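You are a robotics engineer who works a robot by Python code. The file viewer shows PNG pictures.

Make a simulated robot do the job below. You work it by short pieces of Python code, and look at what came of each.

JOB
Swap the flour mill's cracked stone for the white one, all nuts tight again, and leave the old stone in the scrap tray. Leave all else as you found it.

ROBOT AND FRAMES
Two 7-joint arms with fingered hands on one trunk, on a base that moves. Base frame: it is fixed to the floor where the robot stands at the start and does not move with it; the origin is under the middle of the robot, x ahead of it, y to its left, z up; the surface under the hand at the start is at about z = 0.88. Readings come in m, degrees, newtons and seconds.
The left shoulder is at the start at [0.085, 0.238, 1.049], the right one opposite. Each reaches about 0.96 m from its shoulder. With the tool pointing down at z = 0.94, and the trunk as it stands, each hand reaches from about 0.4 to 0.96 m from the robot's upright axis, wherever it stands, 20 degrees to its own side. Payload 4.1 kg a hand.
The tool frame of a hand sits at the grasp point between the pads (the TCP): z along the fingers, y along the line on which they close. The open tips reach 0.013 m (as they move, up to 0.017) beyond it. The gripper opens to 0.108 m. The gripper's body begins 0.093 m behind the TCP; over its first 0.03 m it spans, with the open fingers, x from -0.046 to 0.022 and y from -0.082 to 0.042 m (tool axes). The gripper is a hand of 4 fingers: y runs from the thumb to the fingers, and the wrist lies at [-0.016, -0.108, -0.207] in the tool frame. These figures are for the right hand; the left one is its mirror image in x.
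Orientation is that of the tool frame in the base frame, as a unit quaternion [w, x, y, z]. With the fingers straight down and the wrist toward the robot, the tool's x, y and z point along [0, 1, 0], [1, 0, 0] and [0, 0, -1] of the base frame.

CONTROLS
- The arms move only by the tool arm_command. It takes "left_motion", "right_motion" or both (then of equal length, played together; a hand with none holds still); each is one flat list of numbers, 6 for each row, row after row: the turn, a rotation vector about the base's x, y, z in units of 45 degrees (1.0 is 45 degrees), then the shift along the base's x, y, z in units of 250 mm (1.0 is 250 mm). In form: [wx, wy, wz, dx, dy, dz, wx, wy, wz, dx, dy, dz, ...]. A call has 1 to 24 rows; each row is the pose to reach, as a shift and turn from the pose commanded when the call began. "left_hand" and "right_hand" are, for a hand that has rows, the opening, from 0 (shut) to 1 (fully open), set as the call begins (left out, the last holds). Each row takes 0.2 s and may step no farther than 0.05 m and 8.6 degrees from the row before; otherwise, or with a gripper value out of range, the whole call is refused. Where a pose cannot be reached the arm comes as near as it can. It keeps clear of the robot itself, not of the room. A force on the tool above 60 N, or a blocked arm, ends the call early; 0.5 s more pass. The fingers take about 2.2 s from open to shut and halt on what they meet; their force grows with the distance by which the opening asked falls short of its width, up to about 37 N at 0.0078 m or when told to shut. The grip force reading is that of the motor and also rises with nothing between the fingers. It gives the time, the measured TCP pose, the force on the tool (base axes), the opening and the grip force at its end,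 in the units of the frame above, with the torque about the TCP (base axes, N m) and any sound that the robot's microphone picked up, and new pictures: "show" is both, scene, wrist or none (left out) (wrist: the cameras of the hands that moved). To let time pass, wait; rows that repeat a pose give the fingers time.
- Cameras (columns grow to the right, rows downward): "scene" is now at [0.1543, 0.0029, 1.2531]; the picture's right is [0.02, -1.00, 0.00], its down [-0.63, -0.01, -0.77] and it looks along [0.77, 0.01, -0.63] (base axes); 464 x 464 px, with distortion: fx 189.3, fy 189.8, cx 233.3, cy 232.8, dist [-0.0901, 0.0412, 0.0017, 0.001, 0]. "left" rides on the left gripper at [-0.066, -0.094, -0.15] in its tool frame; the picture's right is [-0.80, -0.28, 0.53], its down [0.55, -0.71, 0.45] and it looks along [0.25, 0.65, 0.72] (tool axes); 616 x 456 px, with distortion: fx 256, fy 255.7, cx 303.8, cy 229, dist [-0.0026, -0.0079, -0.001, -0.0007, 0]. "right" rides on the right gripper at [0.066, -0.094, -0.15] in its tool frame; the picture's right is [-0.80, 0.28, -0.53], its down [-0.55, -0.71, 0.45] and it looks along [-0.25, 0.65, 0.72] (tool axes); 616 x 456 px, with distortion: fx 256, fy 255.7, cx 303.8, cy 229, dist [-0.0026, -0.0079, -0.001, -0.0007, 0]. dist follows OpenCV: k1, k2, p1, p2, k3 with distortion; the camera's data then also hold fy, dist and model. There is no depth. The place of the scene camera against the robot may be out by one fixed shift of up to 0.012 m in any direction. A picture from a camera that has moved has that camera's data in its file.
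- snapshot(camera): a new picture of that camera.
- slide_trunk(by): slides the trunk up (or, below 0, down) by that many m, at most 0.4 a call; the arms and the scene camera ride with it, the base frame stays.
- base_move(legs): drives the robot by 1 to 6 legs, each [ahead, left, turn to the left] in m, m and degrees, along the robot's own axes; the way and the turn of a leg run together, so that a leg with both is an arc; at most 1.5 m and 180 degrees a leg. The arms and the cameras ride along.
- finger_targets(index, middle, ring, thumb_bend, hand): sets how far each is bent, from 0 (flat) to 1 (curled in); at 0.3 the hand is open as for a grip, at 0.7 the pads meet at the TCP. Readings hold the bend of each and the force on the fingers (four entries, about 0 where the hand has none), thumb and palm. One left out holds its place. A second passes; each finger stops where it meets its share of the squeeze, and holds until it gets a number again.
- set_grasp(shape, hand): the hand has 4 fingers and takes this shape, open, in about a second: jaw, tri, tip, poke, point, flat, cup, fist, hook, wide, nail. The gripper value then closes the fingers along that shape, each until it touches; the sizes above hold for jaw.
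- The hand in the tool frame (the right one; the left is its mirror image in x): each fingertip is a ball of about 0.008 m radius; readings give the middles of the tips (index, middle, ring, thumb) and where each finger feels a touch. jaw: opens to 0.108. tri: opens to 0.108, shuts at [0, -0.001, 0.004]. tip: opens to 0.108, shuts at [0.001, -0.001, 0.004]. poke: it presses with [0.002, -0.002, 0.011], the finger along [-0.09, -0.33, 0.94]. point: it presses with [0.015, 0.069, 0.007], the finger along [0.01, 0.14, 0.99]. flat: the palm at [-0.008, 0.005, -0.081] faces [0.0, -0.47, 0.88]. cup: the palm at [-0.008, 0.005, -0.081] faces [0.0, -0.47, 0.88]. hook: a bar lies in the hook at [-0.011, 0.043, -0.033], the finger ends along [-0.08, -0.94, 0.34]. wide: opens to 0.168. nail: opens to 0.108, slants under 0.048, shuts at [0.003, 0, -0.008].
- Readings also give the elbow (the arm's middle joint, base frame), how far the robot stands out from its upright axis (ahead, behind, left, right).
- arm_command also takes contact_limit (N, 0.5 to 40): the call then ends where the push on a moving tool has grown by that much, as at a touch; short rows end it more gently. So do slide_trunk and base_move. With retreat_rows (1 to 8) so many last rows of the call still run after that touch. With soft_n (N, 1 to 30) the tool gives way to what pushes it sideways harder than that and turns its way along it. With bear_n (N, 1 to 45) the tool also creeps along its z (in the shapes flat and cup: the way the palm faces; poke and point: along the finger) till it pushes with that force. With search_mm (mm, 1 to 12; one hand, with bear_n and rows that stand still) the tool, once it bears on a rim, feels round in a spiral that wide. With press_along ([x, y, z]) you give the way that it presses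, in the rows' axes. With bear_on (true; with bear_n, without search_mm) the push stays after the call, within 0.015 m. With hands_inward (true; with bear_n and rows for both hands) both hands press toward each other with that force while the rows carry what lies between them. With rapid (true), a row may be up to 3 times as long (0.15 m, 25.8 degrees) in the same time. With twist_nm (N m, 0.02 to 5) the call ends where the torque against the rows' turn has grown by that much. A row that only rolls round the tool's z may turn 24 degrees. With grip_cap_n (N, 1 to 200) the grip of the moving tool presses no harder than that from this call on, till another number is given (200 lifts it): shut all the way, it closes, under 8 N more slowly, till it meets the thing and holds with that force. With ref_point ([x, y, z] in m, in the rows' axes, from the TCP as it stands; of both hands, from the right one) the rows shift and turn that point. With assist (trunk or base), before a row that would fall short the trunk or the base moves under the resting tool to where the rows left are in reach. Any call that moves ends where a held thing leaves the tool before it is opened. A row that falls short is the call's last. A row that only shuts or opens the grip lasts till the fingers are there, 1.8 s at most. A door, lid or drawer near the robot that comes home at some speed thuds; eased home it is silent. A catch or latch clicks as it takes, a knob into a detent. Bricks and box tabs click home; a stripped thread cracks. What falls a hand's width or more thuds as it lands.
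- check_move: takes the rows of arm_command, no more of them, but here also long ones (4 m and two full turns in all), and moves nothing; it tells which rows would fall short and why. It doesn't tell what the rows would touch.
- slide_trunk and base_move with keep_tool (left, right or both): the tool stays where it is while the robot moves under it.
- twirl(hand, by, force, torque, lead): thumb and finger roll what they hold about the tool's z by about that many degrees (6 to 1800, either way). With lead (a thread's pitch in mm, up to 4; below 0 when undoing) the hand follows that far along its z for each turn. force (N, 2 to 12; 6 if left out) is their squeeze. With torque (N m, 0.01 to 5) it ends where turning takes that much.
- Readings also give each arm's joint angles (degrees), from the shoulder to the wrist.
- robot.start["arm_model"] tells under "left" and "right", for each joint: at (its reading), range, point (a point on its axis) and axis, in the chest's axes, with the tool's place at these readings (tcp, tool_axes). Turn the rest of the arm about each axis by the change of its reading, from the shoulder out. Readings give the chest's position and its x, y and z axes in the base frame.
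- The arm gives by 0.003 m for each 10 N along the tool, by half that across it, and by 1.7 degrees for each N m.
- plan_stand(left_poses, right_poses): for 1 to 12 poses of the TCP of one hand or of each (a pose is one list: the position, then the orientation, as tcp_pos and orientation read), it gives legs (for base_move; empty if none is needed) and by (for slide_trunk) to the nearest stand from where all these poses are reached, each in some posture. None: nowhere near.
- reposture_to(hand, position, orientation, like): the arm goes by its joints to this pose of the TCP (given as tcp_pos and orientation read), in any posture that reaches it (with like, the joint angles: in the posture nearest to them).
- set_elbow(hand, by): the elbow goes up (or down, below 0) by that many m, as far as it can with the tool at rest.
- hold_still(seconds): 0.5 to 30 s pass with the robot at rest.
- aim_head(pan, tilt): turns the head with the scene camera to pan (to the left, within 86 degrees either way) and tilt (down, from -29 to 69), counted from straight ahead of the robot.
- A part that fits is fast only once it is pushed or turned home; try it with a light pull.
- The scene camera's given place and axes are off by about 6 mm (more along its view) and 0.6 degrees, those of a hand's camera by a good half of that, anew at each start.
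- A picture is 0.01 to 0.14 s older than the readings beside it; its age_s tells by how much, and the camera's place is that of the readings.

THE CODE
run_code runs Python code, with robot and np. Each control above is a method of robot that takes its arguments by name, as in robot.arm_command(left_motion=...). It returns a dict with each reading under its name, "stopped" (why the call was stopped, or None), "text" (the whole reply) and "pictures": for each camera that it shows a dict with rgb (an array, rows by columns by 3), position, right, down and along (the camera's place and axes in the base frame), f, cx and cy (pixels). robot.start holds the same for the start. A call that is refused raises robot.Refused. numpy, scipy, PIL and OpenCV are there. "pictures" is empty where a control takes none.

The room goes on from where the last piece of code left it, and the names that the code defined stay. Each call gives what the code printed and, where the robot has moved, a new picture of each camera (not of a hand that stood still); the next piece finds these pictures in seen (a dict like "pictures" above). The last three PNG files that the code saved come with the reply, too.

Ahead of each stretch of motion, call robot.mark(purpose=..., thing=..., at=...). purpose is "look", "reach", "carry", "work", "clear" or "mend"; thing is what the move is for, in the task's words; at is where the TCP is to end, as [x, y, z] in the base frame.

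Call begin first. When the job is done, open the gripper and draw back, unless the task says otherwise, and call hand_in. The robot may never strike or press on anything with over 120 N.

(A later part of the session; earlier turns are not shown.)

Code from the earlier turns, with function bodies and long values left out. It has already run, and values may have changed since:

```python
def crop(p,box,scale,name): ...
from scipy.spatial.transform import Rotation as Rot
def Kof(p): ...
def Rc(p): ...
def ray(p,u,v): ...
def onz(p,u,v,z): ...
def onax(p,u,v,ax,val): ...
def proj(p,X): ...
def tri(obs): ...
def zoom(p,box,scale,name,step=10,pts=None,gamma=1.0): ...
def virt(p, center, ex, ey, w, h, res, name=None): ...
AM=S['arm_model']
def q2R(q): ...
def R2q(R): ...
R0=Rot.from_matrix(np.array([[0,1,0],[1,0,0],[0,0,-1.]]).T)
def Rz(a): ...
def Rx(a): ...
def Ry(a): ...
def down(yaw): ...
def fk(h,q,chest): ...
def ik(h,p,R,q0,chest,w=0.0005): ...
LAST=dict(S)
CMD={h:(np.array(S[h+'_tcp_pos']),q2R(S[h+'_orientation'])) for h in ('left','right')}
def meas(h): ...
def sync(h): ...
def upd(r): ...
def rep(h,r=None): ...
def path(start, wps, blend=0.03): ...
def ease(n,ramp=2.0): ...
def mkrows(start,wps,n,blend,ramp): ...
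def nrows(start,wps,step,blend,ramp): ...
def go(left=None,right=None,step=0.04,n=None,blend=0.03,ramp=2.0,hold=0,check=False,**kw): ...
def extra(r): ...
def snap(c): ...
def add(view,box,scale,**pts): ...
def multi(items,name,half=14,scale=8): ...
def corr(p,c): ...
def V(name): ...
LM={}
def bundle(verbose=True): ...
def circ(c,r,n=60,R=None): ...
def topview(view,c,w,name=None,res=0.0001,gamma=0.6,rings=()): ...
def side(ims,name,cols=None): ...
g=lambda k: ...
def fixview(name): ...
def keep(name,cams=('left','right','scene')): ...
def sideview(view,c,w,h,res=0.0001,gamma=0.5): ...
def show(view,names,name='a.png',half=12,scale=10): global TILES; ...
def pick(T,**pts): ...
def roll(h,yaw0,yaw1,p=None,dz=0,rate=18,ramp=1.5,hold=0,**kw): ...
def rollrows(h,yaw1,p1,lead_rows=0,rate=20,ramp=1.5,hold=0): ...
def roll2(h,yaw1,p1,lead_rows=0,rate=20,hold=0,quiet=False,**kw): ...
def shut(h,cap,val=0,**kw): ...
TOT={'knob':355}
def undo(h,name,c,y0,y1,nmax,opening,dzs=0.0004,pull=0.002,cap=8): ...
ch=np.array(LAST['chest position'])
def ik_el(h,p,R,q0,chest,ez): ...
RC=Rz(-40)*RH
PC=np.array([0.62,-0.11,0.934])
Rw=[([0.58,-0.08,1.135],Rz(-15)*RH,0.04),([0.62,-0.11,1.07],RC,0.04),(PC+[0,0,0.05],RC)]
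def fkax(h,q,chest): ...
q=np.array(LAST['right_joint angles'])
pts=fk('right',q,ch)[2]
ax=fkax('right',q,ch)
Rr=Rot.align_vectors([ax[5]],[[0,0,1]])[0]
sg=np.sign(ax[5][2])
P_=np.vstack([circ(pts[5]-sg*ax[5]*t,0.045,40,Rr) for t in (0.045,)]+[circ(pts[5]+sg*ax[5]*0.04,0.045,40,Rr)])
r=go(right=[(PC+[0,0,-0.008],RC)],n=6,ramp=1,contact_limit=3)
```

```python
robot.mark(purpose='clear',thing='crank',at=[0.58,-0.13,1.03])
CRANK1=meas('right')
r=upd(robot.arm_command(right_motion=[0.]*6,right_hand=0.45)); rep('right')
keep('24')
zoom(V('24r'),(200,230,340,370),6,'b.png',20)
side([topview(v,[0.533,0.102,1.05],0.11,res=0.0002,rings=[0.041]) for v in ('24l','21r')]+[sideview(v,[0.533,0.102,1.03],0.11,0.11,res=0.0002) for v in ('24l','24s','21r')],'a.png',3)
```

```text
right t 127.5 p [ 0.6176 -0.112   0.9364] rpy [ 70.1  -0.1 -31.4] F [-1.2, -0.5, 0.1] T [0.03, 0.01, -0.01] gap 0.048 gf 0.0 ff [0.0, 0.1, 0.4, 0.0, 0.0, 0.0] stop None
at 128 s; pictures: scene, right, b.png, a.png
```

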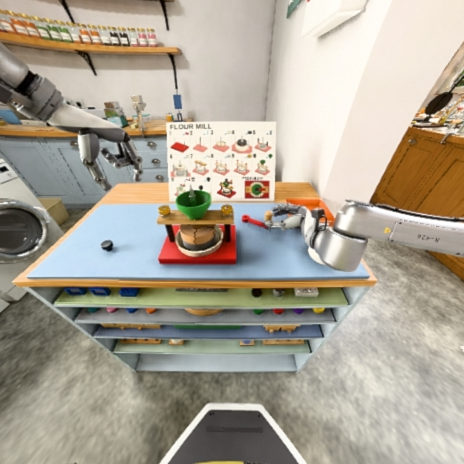

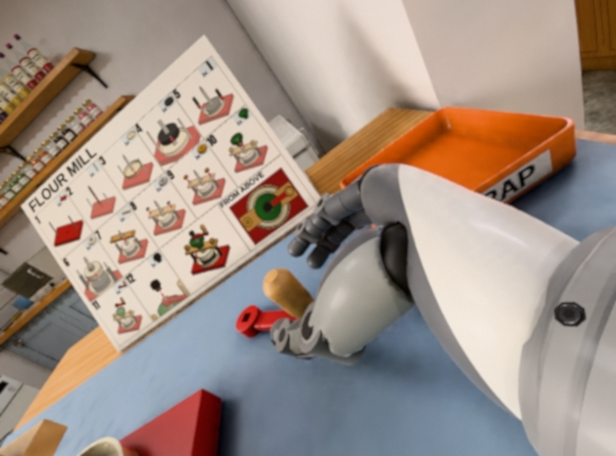

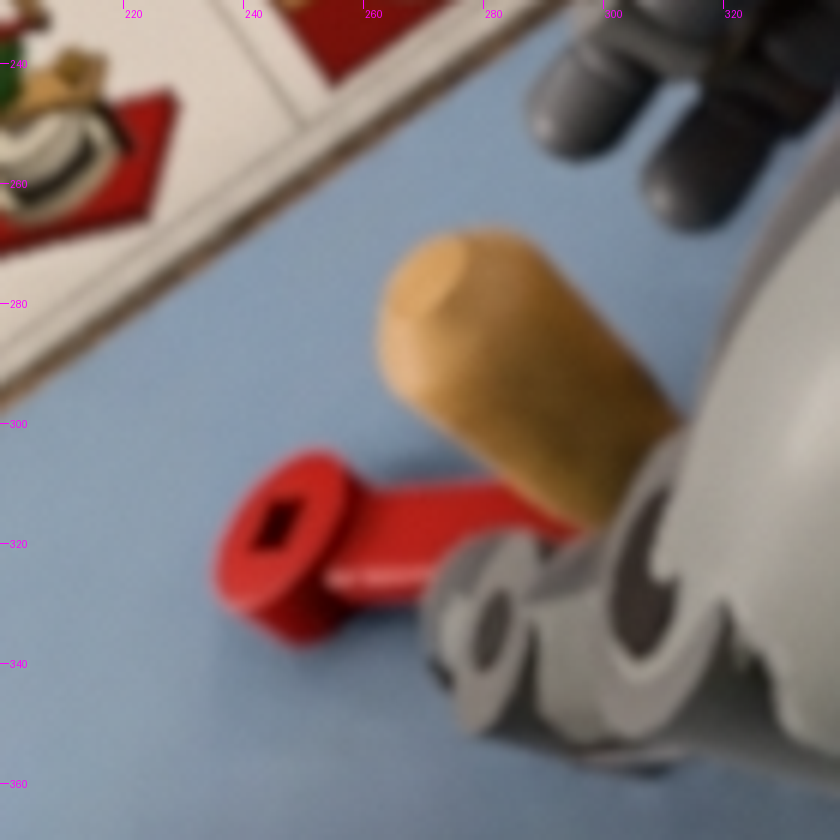

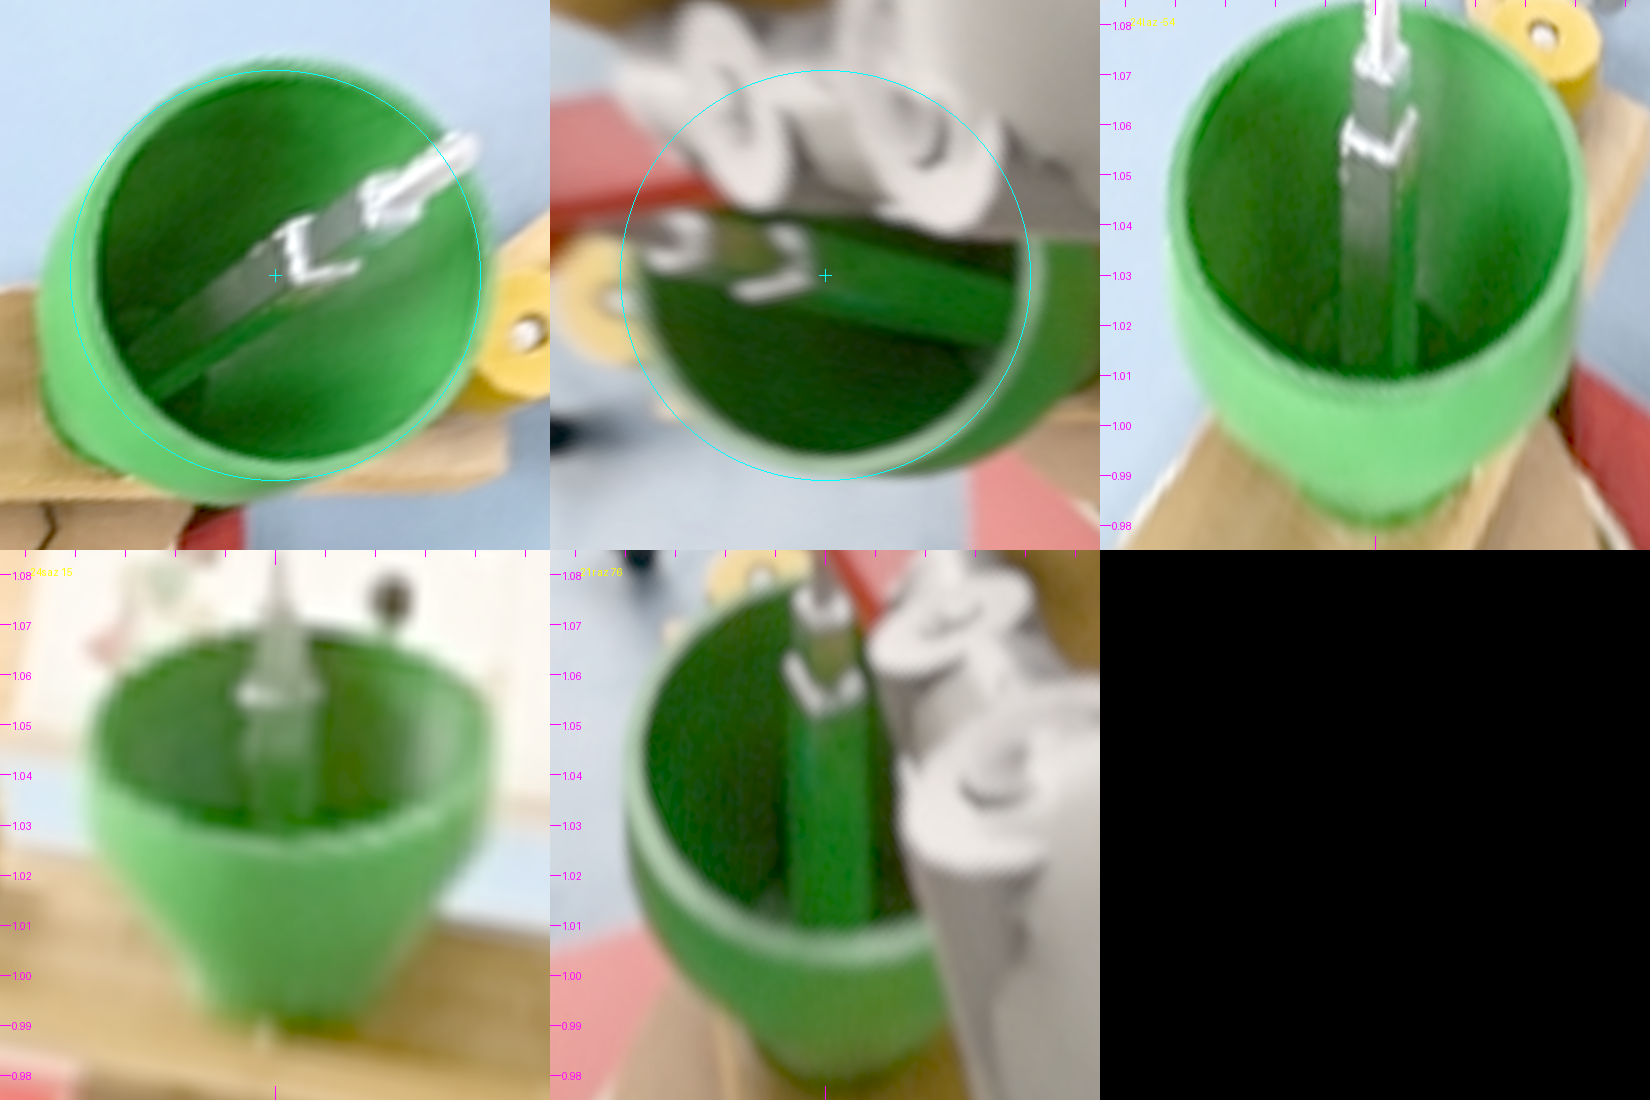

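```python
HOP=np.array([0.5345,0.0995,1.048])
robot.mark(purpose='reach',thing='hopper',at=[float(x) for x in HOP])
upd(robot.set_grasp(shape='tri',hand='left')); print(LAST['left_fingertips'])
p=CMD['right'][0]
Rw=[(p-RC.apply([0,0,0.035])+[0,0,0.025],RC,0.02),([0.56,-0.13,1.04],Rz(-20)*Rx(40)*R0),([0.535,-0.09,1.075],down(20))]
Lw=[([0.532,0.16,1.125],down(-35)),(HOP+[0,0,0.05],down(-30))]
go(Lw,Rw,check=True)
```

```text
[[-0.0091, 0.0614, 0.0039], [0.01, 0.0586, 0.0051], [0.0264, -0.0072, -0.06], [0.0078, -0.0612, 0.003]]
16 rows: every row is in reach
left fingertips at the last pose, as now bent (base frame): [[0.585, 0.062, 1.094], [0.591, 0.08, 1.093], [0.543, 0.127, 1.159], [0.486, 0.137, 1.097]]
right fingertips at the last pose, as now bent (base frame): [[0.56, -0.069, 1.071], [0.567, -0.087, 1.072], [0.536, -0.117, 1.135], [0.504, -0.103, 1.073]]
at 128 s; pictures: scene, left
```

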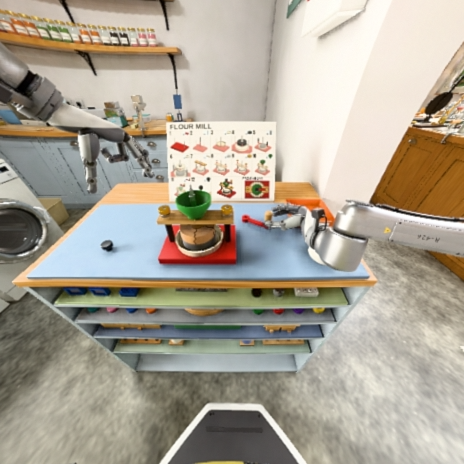

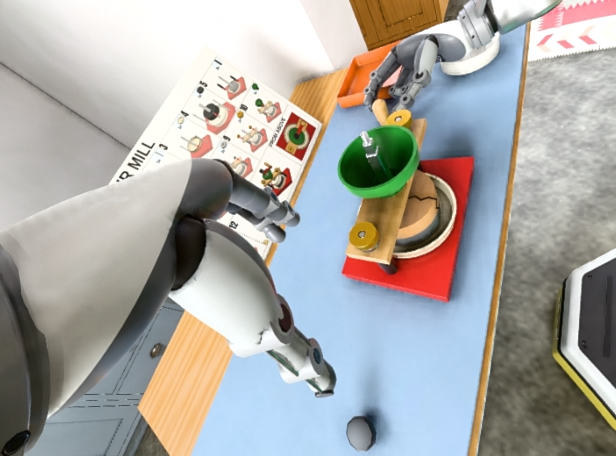

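```python
r=go(Lw,Rw,right_hand=0.45); print(r['right_joint angles'],r['right_elbow'],r['left_joint angles'])
keep('25')
side([topview(v,[0.5345,0.0995,1.05],0.11,res=0.0002,rings=[0.0415]) for v in ('25l','25r')]+[sideview('25r',[0.536,0.021,1.01],0.055,0.055,res=0.0001),sideview('25r',[0.5345,0.0995,1.03],0.11,0.11,res=0.0002),sideview('24l',[0.5336,0.176,1.01],0.055,0.055,res=0.0001),sideview('22r',[0.536,0.021,1.01],0.055,0.055,res=0.0001)],'a.png',3)
```

```text
left t 132.1 p [0.5346 0.1001 1.098 ] rpy [  0.1   0.4 -30.2] F [0.3, -0.7, 0.5] T [0.01, 0.02, 0.0] gap 0.1058 gf 0.0 ff [0.0, 0.0, 0.0, 0.0, 0.0, 0.1] stop None
right t 132.1 p [ 0.5343 -0.0892  1.0759] rpy [ 0.   0.2 20.4] F [0.5, -0.1, 0.0] T [-0.02, -0.02, -0.01] gap 0.048 gf 0.0 ff [0.0, 0.0, 0.0, 0.0, 0.0, 0.0] stop None
[105.2, 65.1, -66.3, 108.4, -88.9, 78.7, -129.8] [0.3552, -0.4579, 1.2286] [127.6, 72.6, -93.3, 128.7, 98.2, -57.5, 56.0]
at 132 s; pictures: scene, right, left, a.png
```

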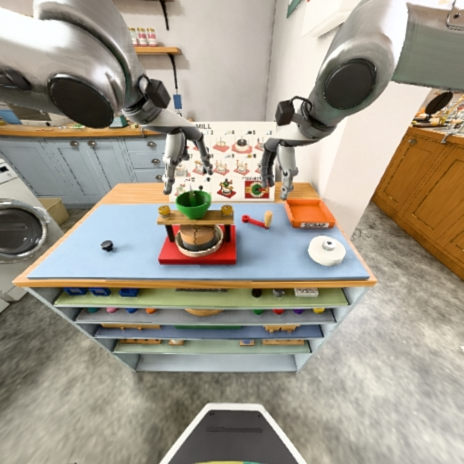

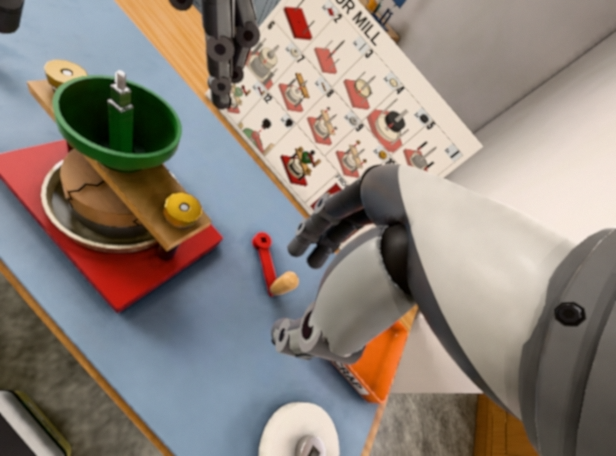

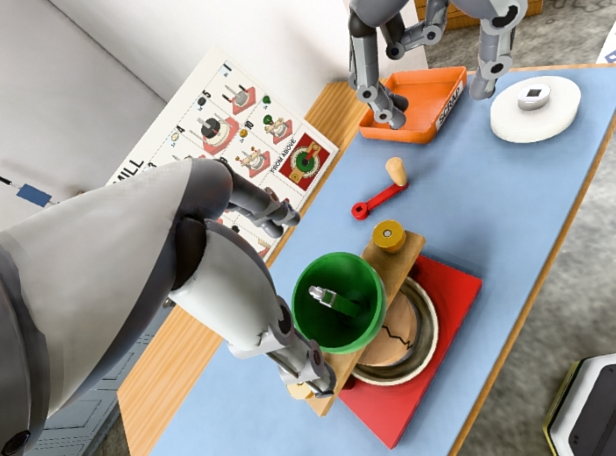

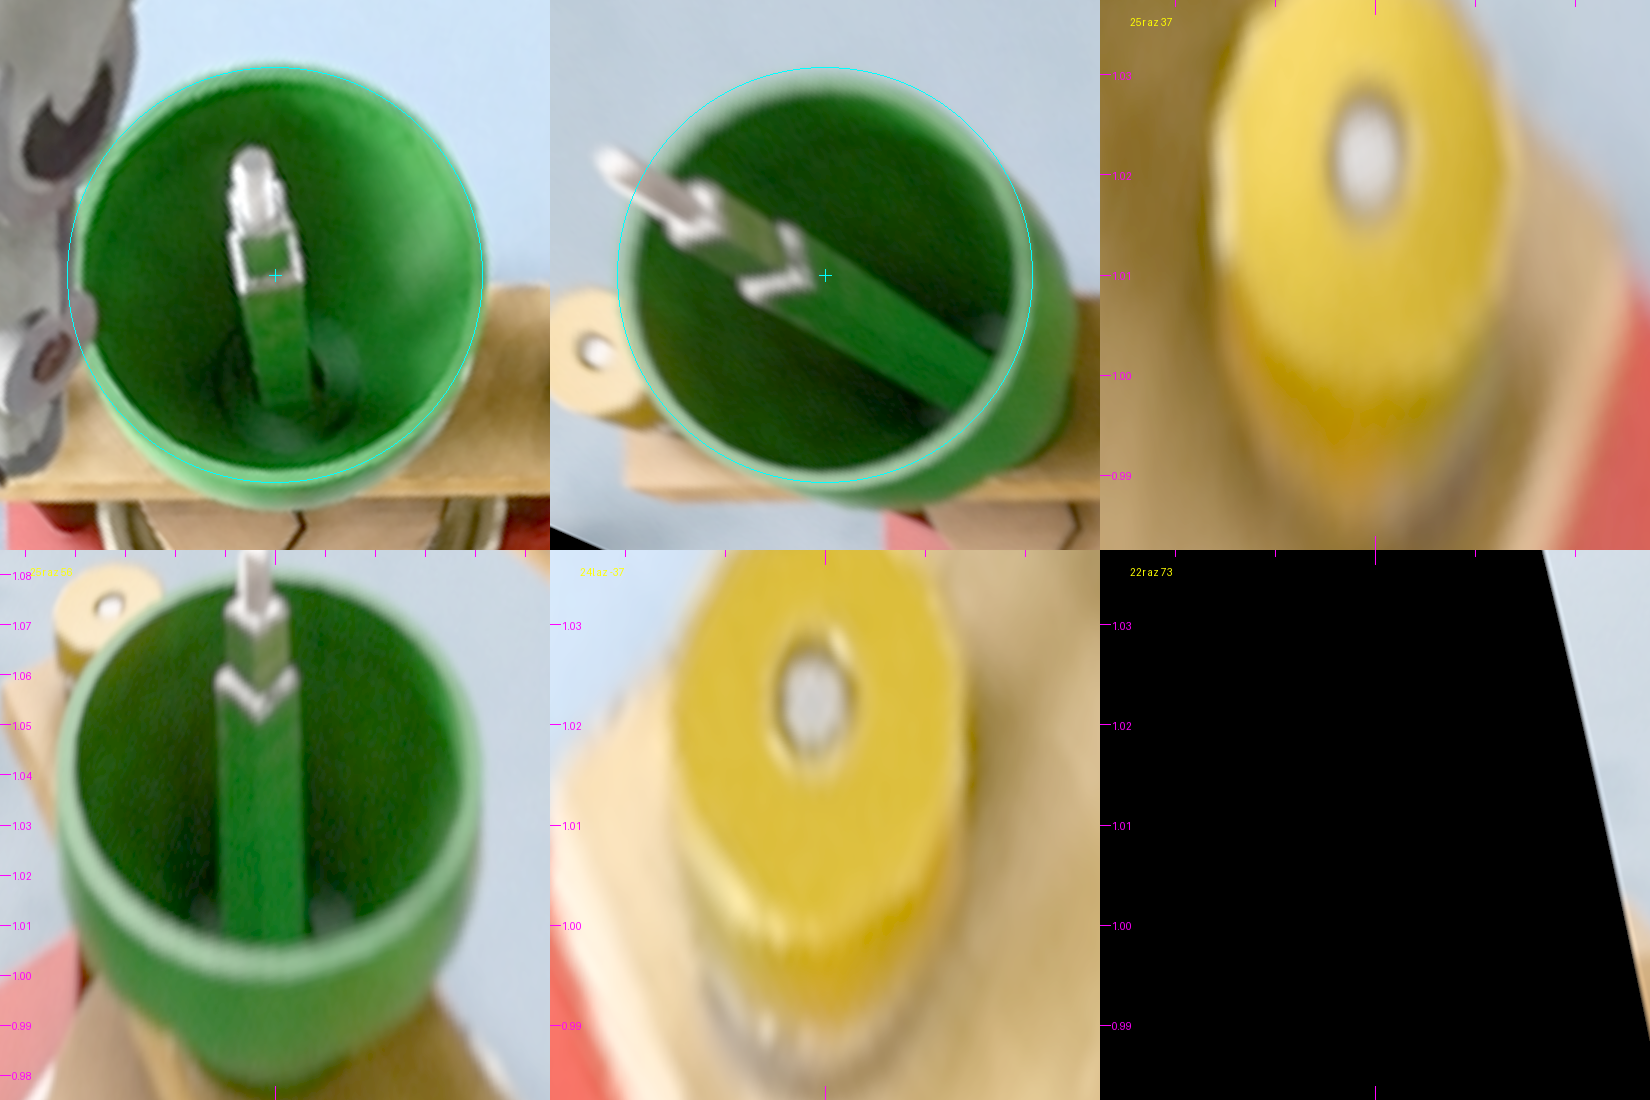

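```python
R=down(-30); g=HOP-R.apply([0.0015,0,0])+[0,-0.0005,0]
r=go([(g,R)],step=0.02)
shut('left',7); HOP0=meas('left')
keep('26',('left','right'))
robot.mark(purpose='carry',thing='hopper: off the spindle and onto the mat',at=[0.66,0.36,0.939])
r=go([(g+[0,0,0.02],R)],n=3,ramp=1.5,contact_limit=4); print(r['left_fingertips'])
keep('27')
side([sideview(v,[0.5345,0.0995,1.05],0.14,0.14,res=0.0003) for v in ('26r','27r','27s')],'a.png',3)
```

```text
left t 133.3 p [0.5336 0.0992 1.0494] rpy [  0.2   0.3 -30.2] F [-0.3, 0.6, 0.4] T [-0.01, 0.0, 0.02] gap 0.1058 gf 0.1 ff [0.0, 0.1, 0.0, 0.1, 0.0, 0.0] stop None
left t 135.2 p [0.5335 0.0992 1.0496] rpy [  0.1   0.4 -30.2] F [-0.1, 0.0, 0.6] T [-0.02, -0.03, 0.03] gap 0.0784 gf 6.8 ff [4.2, 2.8, 0.0, 0.0, 7.0, 0.0] stop None
   tips [[-0.0103, 0.0445, 0.0043], [0.0104, 0.0459, 0.0041], [0.0273, -0.0071, -0.0651], [0.0046, -0.0465, 0.0026]]
left t 136.6 p [0.5344 0.0995 1.0672] rpy [  0.    0.5 -30.3] F [0.2, 0.3, -1.8] T [0.02, 0.03, -0.02] gap 0.0763 gf 7.2 ff [4.2, 2.9, 0.1, 0.0, 7.3, 0.0] stop None
[[-0.0091, 0.0449, 0.0043], [0.0104, 0.0459, 0.0041], [0.0278, -0.0054, -0.071], [0.0046, -0.0465, 0.0026]]
at 137 s; pictures: scene, left, a.png
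```

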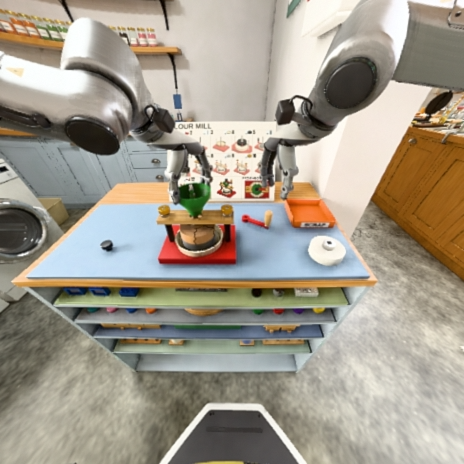

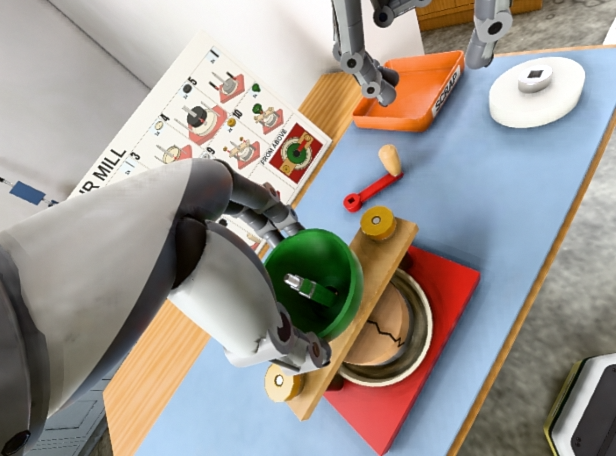

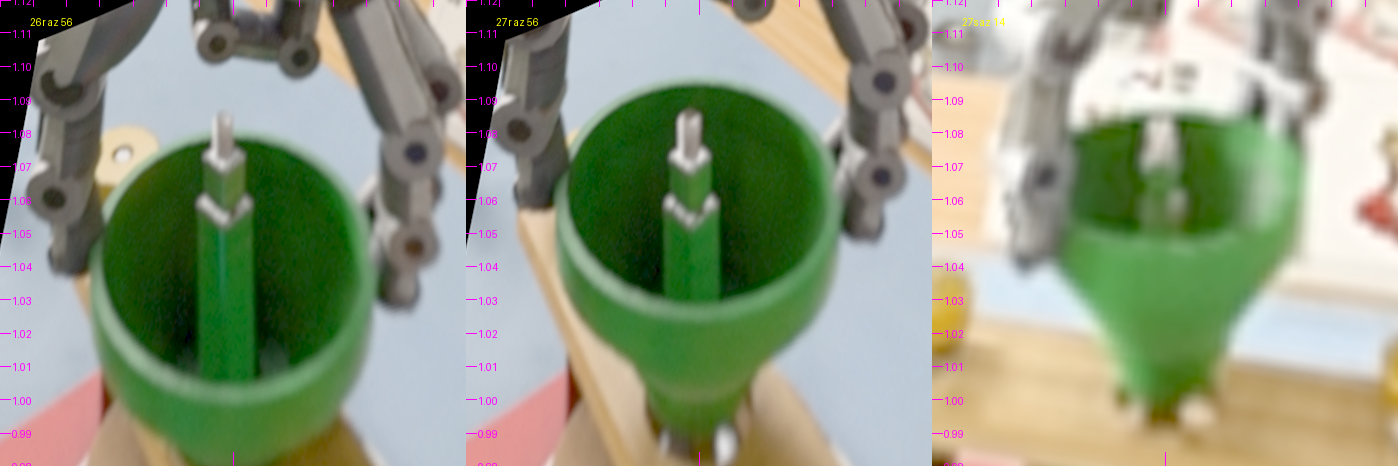

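```python
r=go([([g[0],g[1],1.168],R)],step=0.025); print(r['left_fingertips'],r['left_joint angles'])
keep('28')
side([sideview(v,[0.5345,0.0995,1.11],0.14,0.16,res=0.0003) for v in ('28r','28s')]+[topview('28r',[0.535,0.098,1.0015],0.14,res=0.0003,rings=[0.015])],'a.png',3)
```

```text
left t 138.3 p [0.5349 0.0994 1.1693] rpy [  0.1   0.4 -30.2] F [-0.1, 0.7, -1.3] T [-0.01, 0.01, -0.01] gap 0.0763 gf 6.7 ff [4.1, 3.0, 0.0, 0.1, 7.2, 0.0] stop None
[[-0.0091, 0.0449, 0.0043], [0.0104, 0.0459, 0.0041], [0.0278, -0.0054, -0.071], [0.0046, -0.0465, 0.0026]] [132.1, 71.4, -88.8, 119.7, 108.5, -64.5, 48.6]
at 138 s; pictures: scene, left, a.png
```

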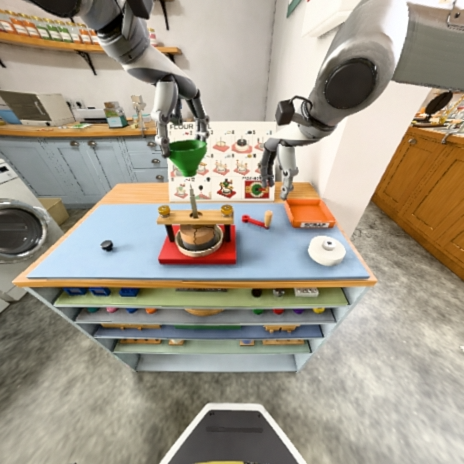

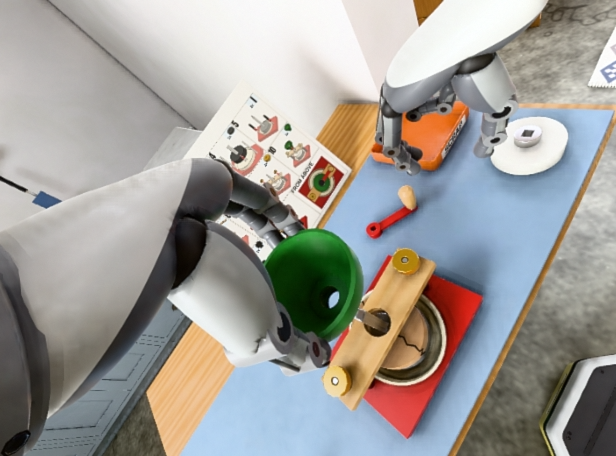

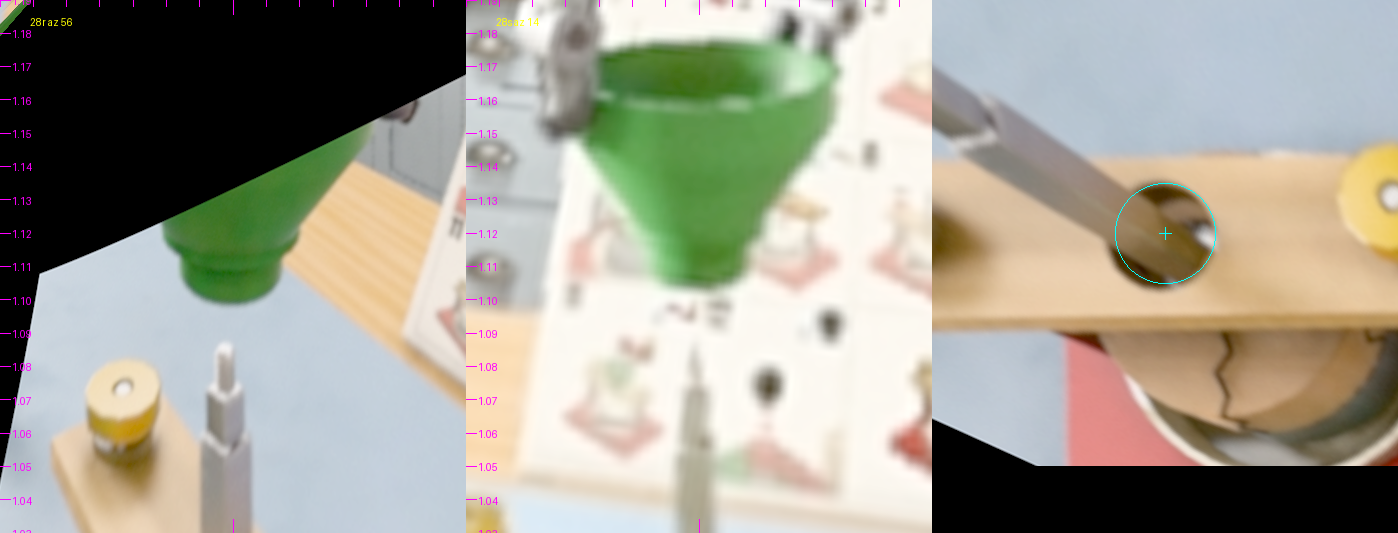

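```python
PH=np.array([0.66,0.37,0.951])
upd(robot.set_grasp(shape='tip',hand='right'))
robot.mark(purpose='carry',thing='hopper: onto the mat',at=[float(x) for x in PH])
Lw=[([0.58,0.24,1.16],R,0.05),([0.66,0.37,1.06],R,0.06),(PH+[0,0,0.012],R)]
Rw=[([0.535,-0.03,1.075],down(0)),([0.5355,0.021,1.055],down(-30))]
r=go(Lw,Rw,right_hand=0.45,step=0.04); print(r['right_joint angles'],r['right_fingertips'],r['left_fingertips'])
keep('29')
r=go([(PH+[0,0,-0.008],R)],n=6,ramp=1,contact_limit=2.5); print(r['left_fingertips'])
keep('30')
side([topview('29r',[0.5359,0.0209,1.0233],0.05,rings=[0.015,0.003]),sideview('30s',[0.66,0.37,0.93],0.14,0.12,res=0.0003)],'a.png')
```

```text
left t 143.1 p [0.6621 0.3709 0.9634] rpy [  0.1   0.4 -30.2] F [0.9, 0.0, -0.2] T [-0.03, -0.01, 0.0] gap 0.0775 gf 7.0 ff [3.9, 3.1, 0.0, 0.1, 7.1, 0.0] stop None
right t 143.1 p [0.5337 0.0233 1.0577] rpy [ -0.1   0.5 -29.8] F [0.3, 0.7, -1.2] T [-0.03, -0.02, 0.04] gap 0.0484 gf 0.0 ff [0.0, 0.0, 0.0, 0.0, 0.0, 0.1] stop None
[122.1, 37.4, -82.4, 93.5, -89.6, 100.5, -72.7] [[-0.0001, 0.0319, 0.0044], [-0.0104, -0.0034, -0.0506], [-0.027, -0.0081, -0.0583], [-0.0035, -0.0328, 0.0031]] [[-0.0098, 0.0451, 0.0055], [0.0089, 0.0459, 0.0037], [0.0278, -0.0054, -0.071], [0.0046, -0.0465, 0.0026]]
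left t 144.7 p [0.6609 0.3714 0.9535] rpy [  0.1   0.4 -30.2] F [-0.3, 0.4, -1.0] T [-0.01, 0.03, 0.0] gap 0.077 gf 7.1 ff [4.1, 3.1, 0.0, 0.1, 7.3, 0.1] stop stopped in row 5 (left hand): the force on the tool changed by as much as was asked; the commanded pose now lies on the row's line, as far along as the tool got
[[-0.0098, 0.0451, 0.0055], [0.0089, 0.0459, 0.0037], [0.0278, -0.0054, -0.071], [0.0046, -0.0465, 0.0026]]
at 145 s; pictures: scene, right, left, a.png
```

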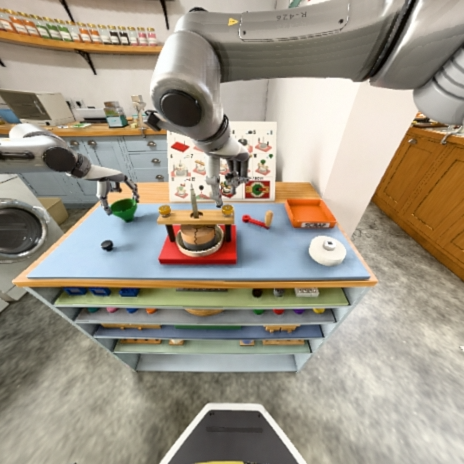

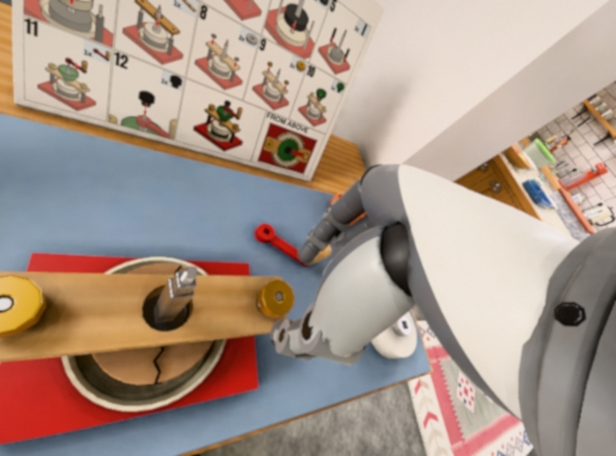

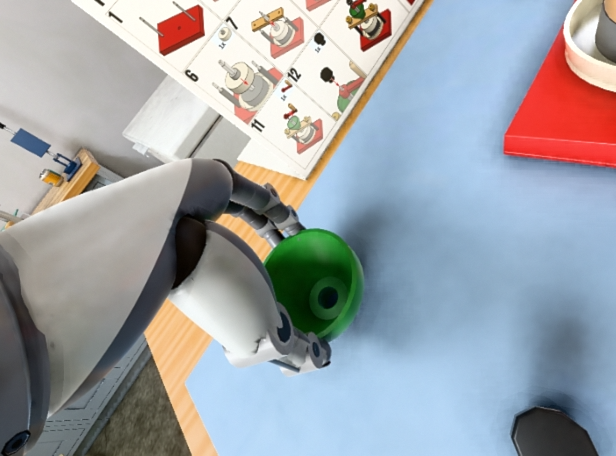

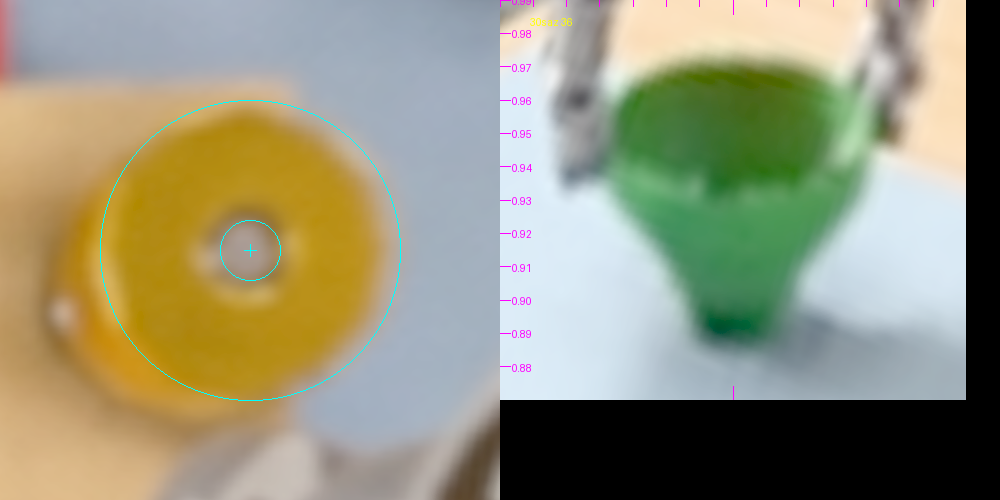

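```python
def tgt(h,p): return np.array(p,float)+CMD[h][0]-meas(h)[0]
robot.mark(purpose='clear',thing='hopper',at=[0.55,0.30,1.07])
HOP1=meas('left')
r=upd(robot.arm_command(left_motion=[0.]*6,left_hand=1.0)); rep('left')
keep('31',('left',))
p=CMD['left'][0]
robot.mark(purpose='reach',thing='right nut',at=[0.5359,0.0209,1.0215])
SR=LM['studR'].copy(); SL=LM['studL'].copy()
cR=tgt('right',[SR[0],SR[1],1.0215])
Lw=[(p+[0,0,0.06],R),([0.55,0.31,1.07],down(-50))]
Rw=[(cR+[0,0,0.02],down(-60),0.01),(cR,down(-65))]
go(Lw,Rw,check=True)
r=go(Lw,Rw,right_hand=0.40); print(r['right_joint angles'],r['right_fingertips'])
keep('32')
side([topview('31l',[0.661,0.371,0.953],0.1,res=0.0002,rings=[0.0415]),topview('32r',SR,0.05,rings=[0.015,0.003]),sideview('32l',SR,0.1,0.1,res=0.0002)],'a.png')
```

```text
left t 149.9 p [0.6609 0.3714 0.9533] rpy [  0.1   0.4 -30.2] F [-0.6, 0.3, -0.8] T [-0.04, -0.04, 0.0] gap 0.1029 gf 0.0 ff [0.0, 0.0, 0.1, 0.0, 0.0, 0.1] stop None
8 rows: every row is in reach
left fingertips at the last pose, as now bent (base frame): [[0.582, 0.257, 1.065], [0.597, 0.268, 1.065], [0.565, 0.333, 1.129], [0.516, 0.361, 1.067]]
right fingertips at the last pose, as now bent (base frame): [[0.55, -0.009, 1.015], [0.526, 0.019, 1.071], [0.509, 0.015, 1.079], [0.52, 0.048, 1.018]]
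left t 152.7 p [0.5497 0.3084 1.0685] rpy [  0.2  -0.4 -49.9] F [0.0, -0.4, 0.1] T [-0.01, 0.01, 0.01] gap 0.1029 gf 0.1 ff [0.0, 0.0, 0.0, 0.1, 0.1, 0.0] stop None
right t 152.7 p [0.5362 0.0184 1.0209] rpy [ -0.1   0.4 -64.7] F [-1.0, 0.2, -0.1] T [0.04, 0.02, -0.01] gap 0.0425 gf 0.0 ff [0.1, 0.1, 0.1, 0.0, 0.0, 0.0] stop None
[130.3, 28.3, -103.2, 83.2, -70.9, 100.5, -47.2] [[0.0003, 0.0297, 0.0039], [-0.0104, -0.0034, -0.0506], [-0.027, -0.0081, -0.0583], [-0.0023, -0.0286, 0.0034]]
at 153 s; pictures: scene, right, left, a.png
```

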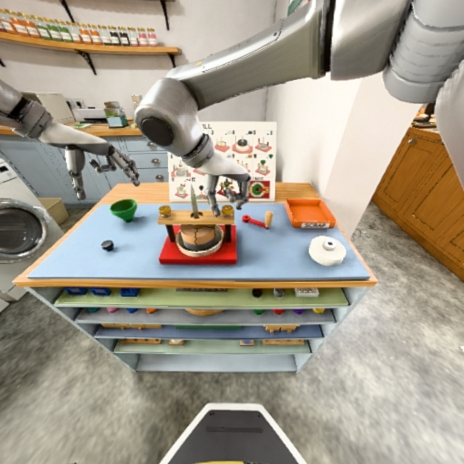

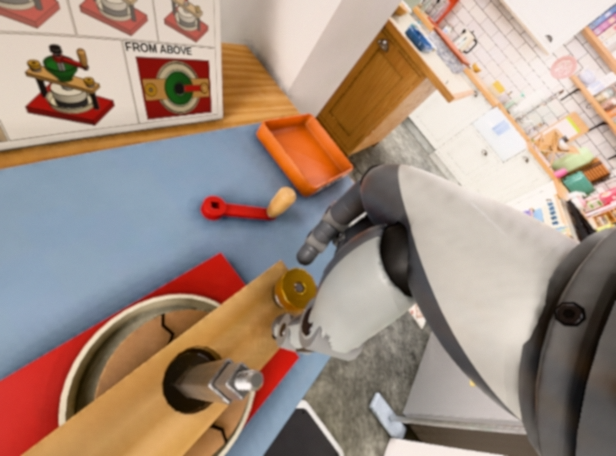

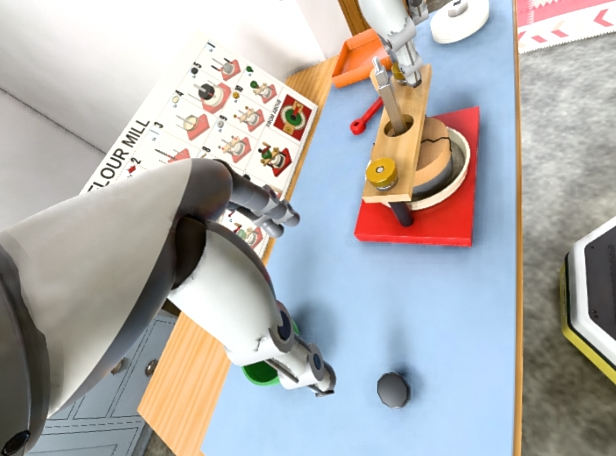

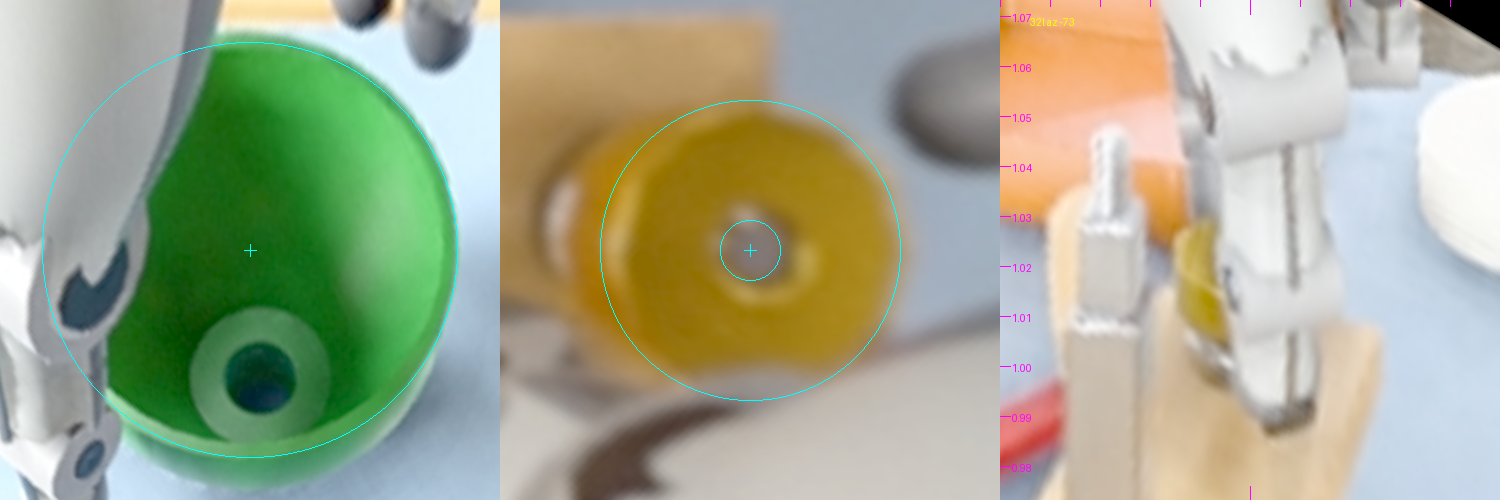

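```python
robot.mark(purpose='work',thing='right nut: undo it',at=[0.5359,0.0209,1.0215])
cR=tgt('right',np.array([SR[0],SR[1],1.0215])-down(-65).apply([-0.001,-0.0005,0]))
r=go(right=[(cR,down(-65))],n=1,hold=1,right_hand=0,grip_cap_n=14)
if r['right_gripper_force']<10: shut('right',14)
print(LAST['right_fingertips'])
keep('33',('right',))
r=roll2('right',-45,cR,rate=2.0,twist_nm=0.08); extra(r); print(r['right_fingertips'])
keep('34',('right',))
side([topview(v,SR,0.05,rings=[0.015,0.003]) for v in ('33r','34r')],'a.png')
```

```text
right t 153.5 p [0.5373 0.0231 1.0207] rpy [ -0.1   0.4 -64.7] F [-0.3, 0.1, -0.3] T [0.0, 0.01, 0.0] gap 0.0266 gf 0.0 ff [0.0, 0.0, 0.0, 0.0, 1.2, 0.0] stop None
right t 154.2 p [0.5374 0.0231 1.0203] rpy [ -0.1   0.4 -64.7] F [-1.1, -0.5, -0.2] T [0.07, 0.0, 0.0] gap 0.0231 gf 13.7 ff [12.6, 0.0, 0.0, 0.0, 13.5, 0.0] stop None
   tips [[0.0002, 0.019, 0.0037], [-0.0088, -0.0024, -0.0557], [-0.0268, -0.008, -0.0645], [-0.0009, -0.0185, 0.0034]]
[[0.0002, 0.019, 0.0037], [-0.0088, -0.0024, -0.0557], [-0.0268, -0.008, -0.0645], [-0.0009, -0.0185, 0.0034]]
right t 158.7 p [0.5371 0.022  1.0206] rpy [ -0.1   0.3 -44.8] F [-0.4, 2.9, 0.6] T [-0.04, -0.04, -0.04] gap 0.0227 gf 14.1 ff [11.9, 0.0, 0.1, 0.0, 14.4, 0.0] stop None
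right joints allow a turn about the tool's z of: [270.0, -100.0]
[[0.001, 0.0188, 0.0045], [-0.009, -0.0023, -0.0628], [-0.027, -0.0046, -0.0712], [-0.0009, -0.0185, 0.0034]]
at 159 s; pictures: scene, right, a.png
```

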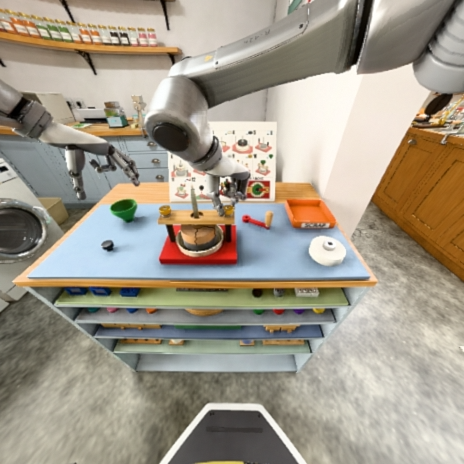

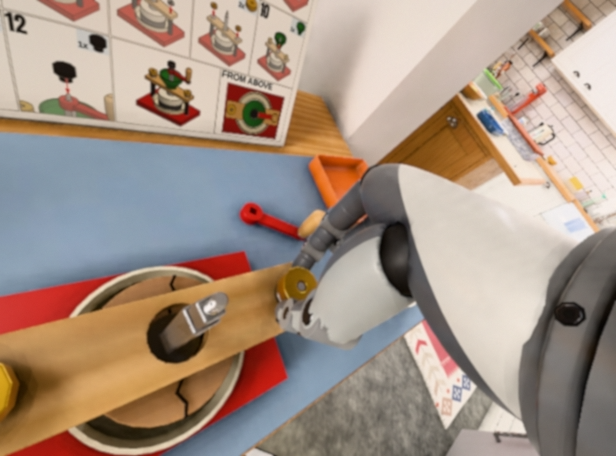

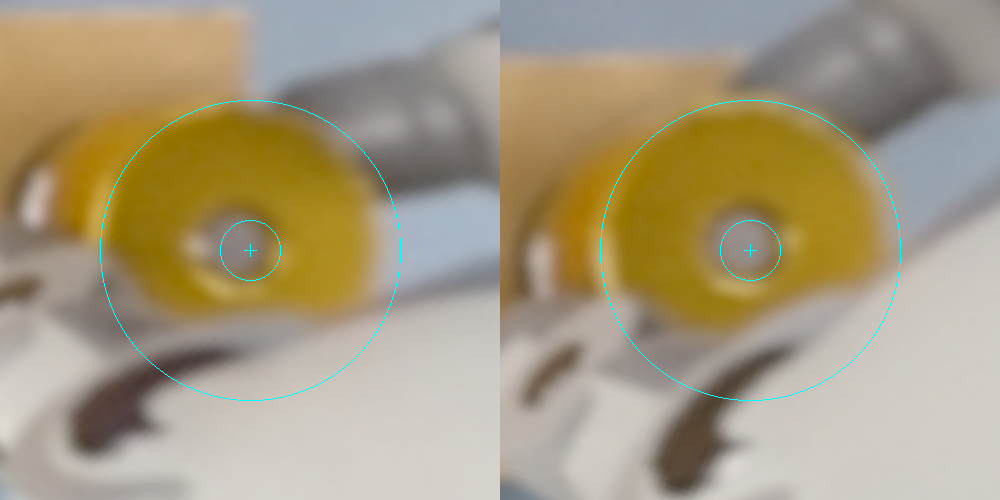

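```python
cR=cR+[-0.0007,0,0]
r=roll2('right',48,cR+[0,0,0.0025],hold=2,grip_cap_n=8); print(r['right_mean force'],r['right_joint angles'],r['right_fingertips'])
TOT['nutR']=113
keep('35',('right','left'))
c,free=undo('right','nutR',cR+[0,0,0.0005],-72,48,3,0.35,dzs=0.0005,pull=0.0028)
print(c,free)
keep('36')
side([topview(v,SR,0.05,rings=[0.015,0.003]) for v in ('35r','36r')]+[sideview(v,SR,0.05,0.05) for v in ('35l','36l')],'a.png',2)
```

```text
right t 160.8 p [0.5348 0.0218 1.0228] rpy [ 0.   0.6 48.1] F [-6.8, 0.1, -4.1] T [0.03, -0.01, -0.07] gap 0.0229 gf 8.1 ff [5.2, 0.0, 0.1, 0.0, 10.2, 0.0] stop None
[-7.13, 0.08, -3.2] [110.0, 53.9, -82.1, 102.6, -79.5, 55.7, -152.5] [[0.0007, 0.0185, 0.0038], [-0.009, -0.0023, -0.0628], [-0.027, -0.0046, -0.0712], [-0.0001, -0.0202, 0.0025]]
right t 166.7 p [0.5382 0.0229 1.0217] rpy [ -0.1   0.4 -71.9] F [0.1, -1.3, -0.1] T [-0.04, -0.02, 0.0] gap 0.0277 gf 3.7 ff [6.8, 0.0, 0.1, 0.1, 6.0, 0.0] stop None
   tips [[0.002, 0.0213, 0.0038], [-0.0089, -0.0026, -0.0582], [-0.0268, -0.0067, -0.066], [-0.0011, -0.0195, 0.0029]]
right t 169.2 p [0.5354 0.0219 1.0251] rpy [-0.3  0.7 48.4] F [-5.6, -0.6, -3.7] T [-0.01, 0.05, -0.01] gap 0.0246 gf 8.2 ff [4.9, 0.1, 0.0, 0.0, 7.6, 0.0] stop None
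  total 233 mean [-4.92, 0.04, -2.07] [111.9, 54.2, -84.6, 102.6, -78.1, 54.3, -153.3]
right t 175.0 p [0.537  0.0219 1.0214] rpy [ -0.1   0.4 -72.1] F [1.4, -0.5, 0.4] T [0.01, 0.0, -0.03] gap 0.0257 gf 7.7 ff [6.7, 0.0, 0.0, 0.0, 6.4, 0.1] stop None
   tips [[0.0003, 0.0199, 0.0038], [-0.0095, -0.0047, -0.0572], [-0.0276, -0.0069, -0.0642], [-0.001, -0.0191, 0.0033]]
right t 177.5 p [0.5347 0.0217 1.0228] rpy [-0.5  0.3 48.4] F [-5.1, -0.7, -0.7] T [-0.03, 0.02, -0.04] gap 0.0257 gf 7.8 ff [4.3, 0.0, 0.1, 0.0, 8.7, 0.0] stop None
  total 353 mean [-5.65, -0.13, -0.48] [112.0, 54.2, -84.8, 102.7, -78.3, 53.8, -153.3]
[0.5378 0.021  1.0209] True
at 178 s; pictures: scene, right, a.png
```

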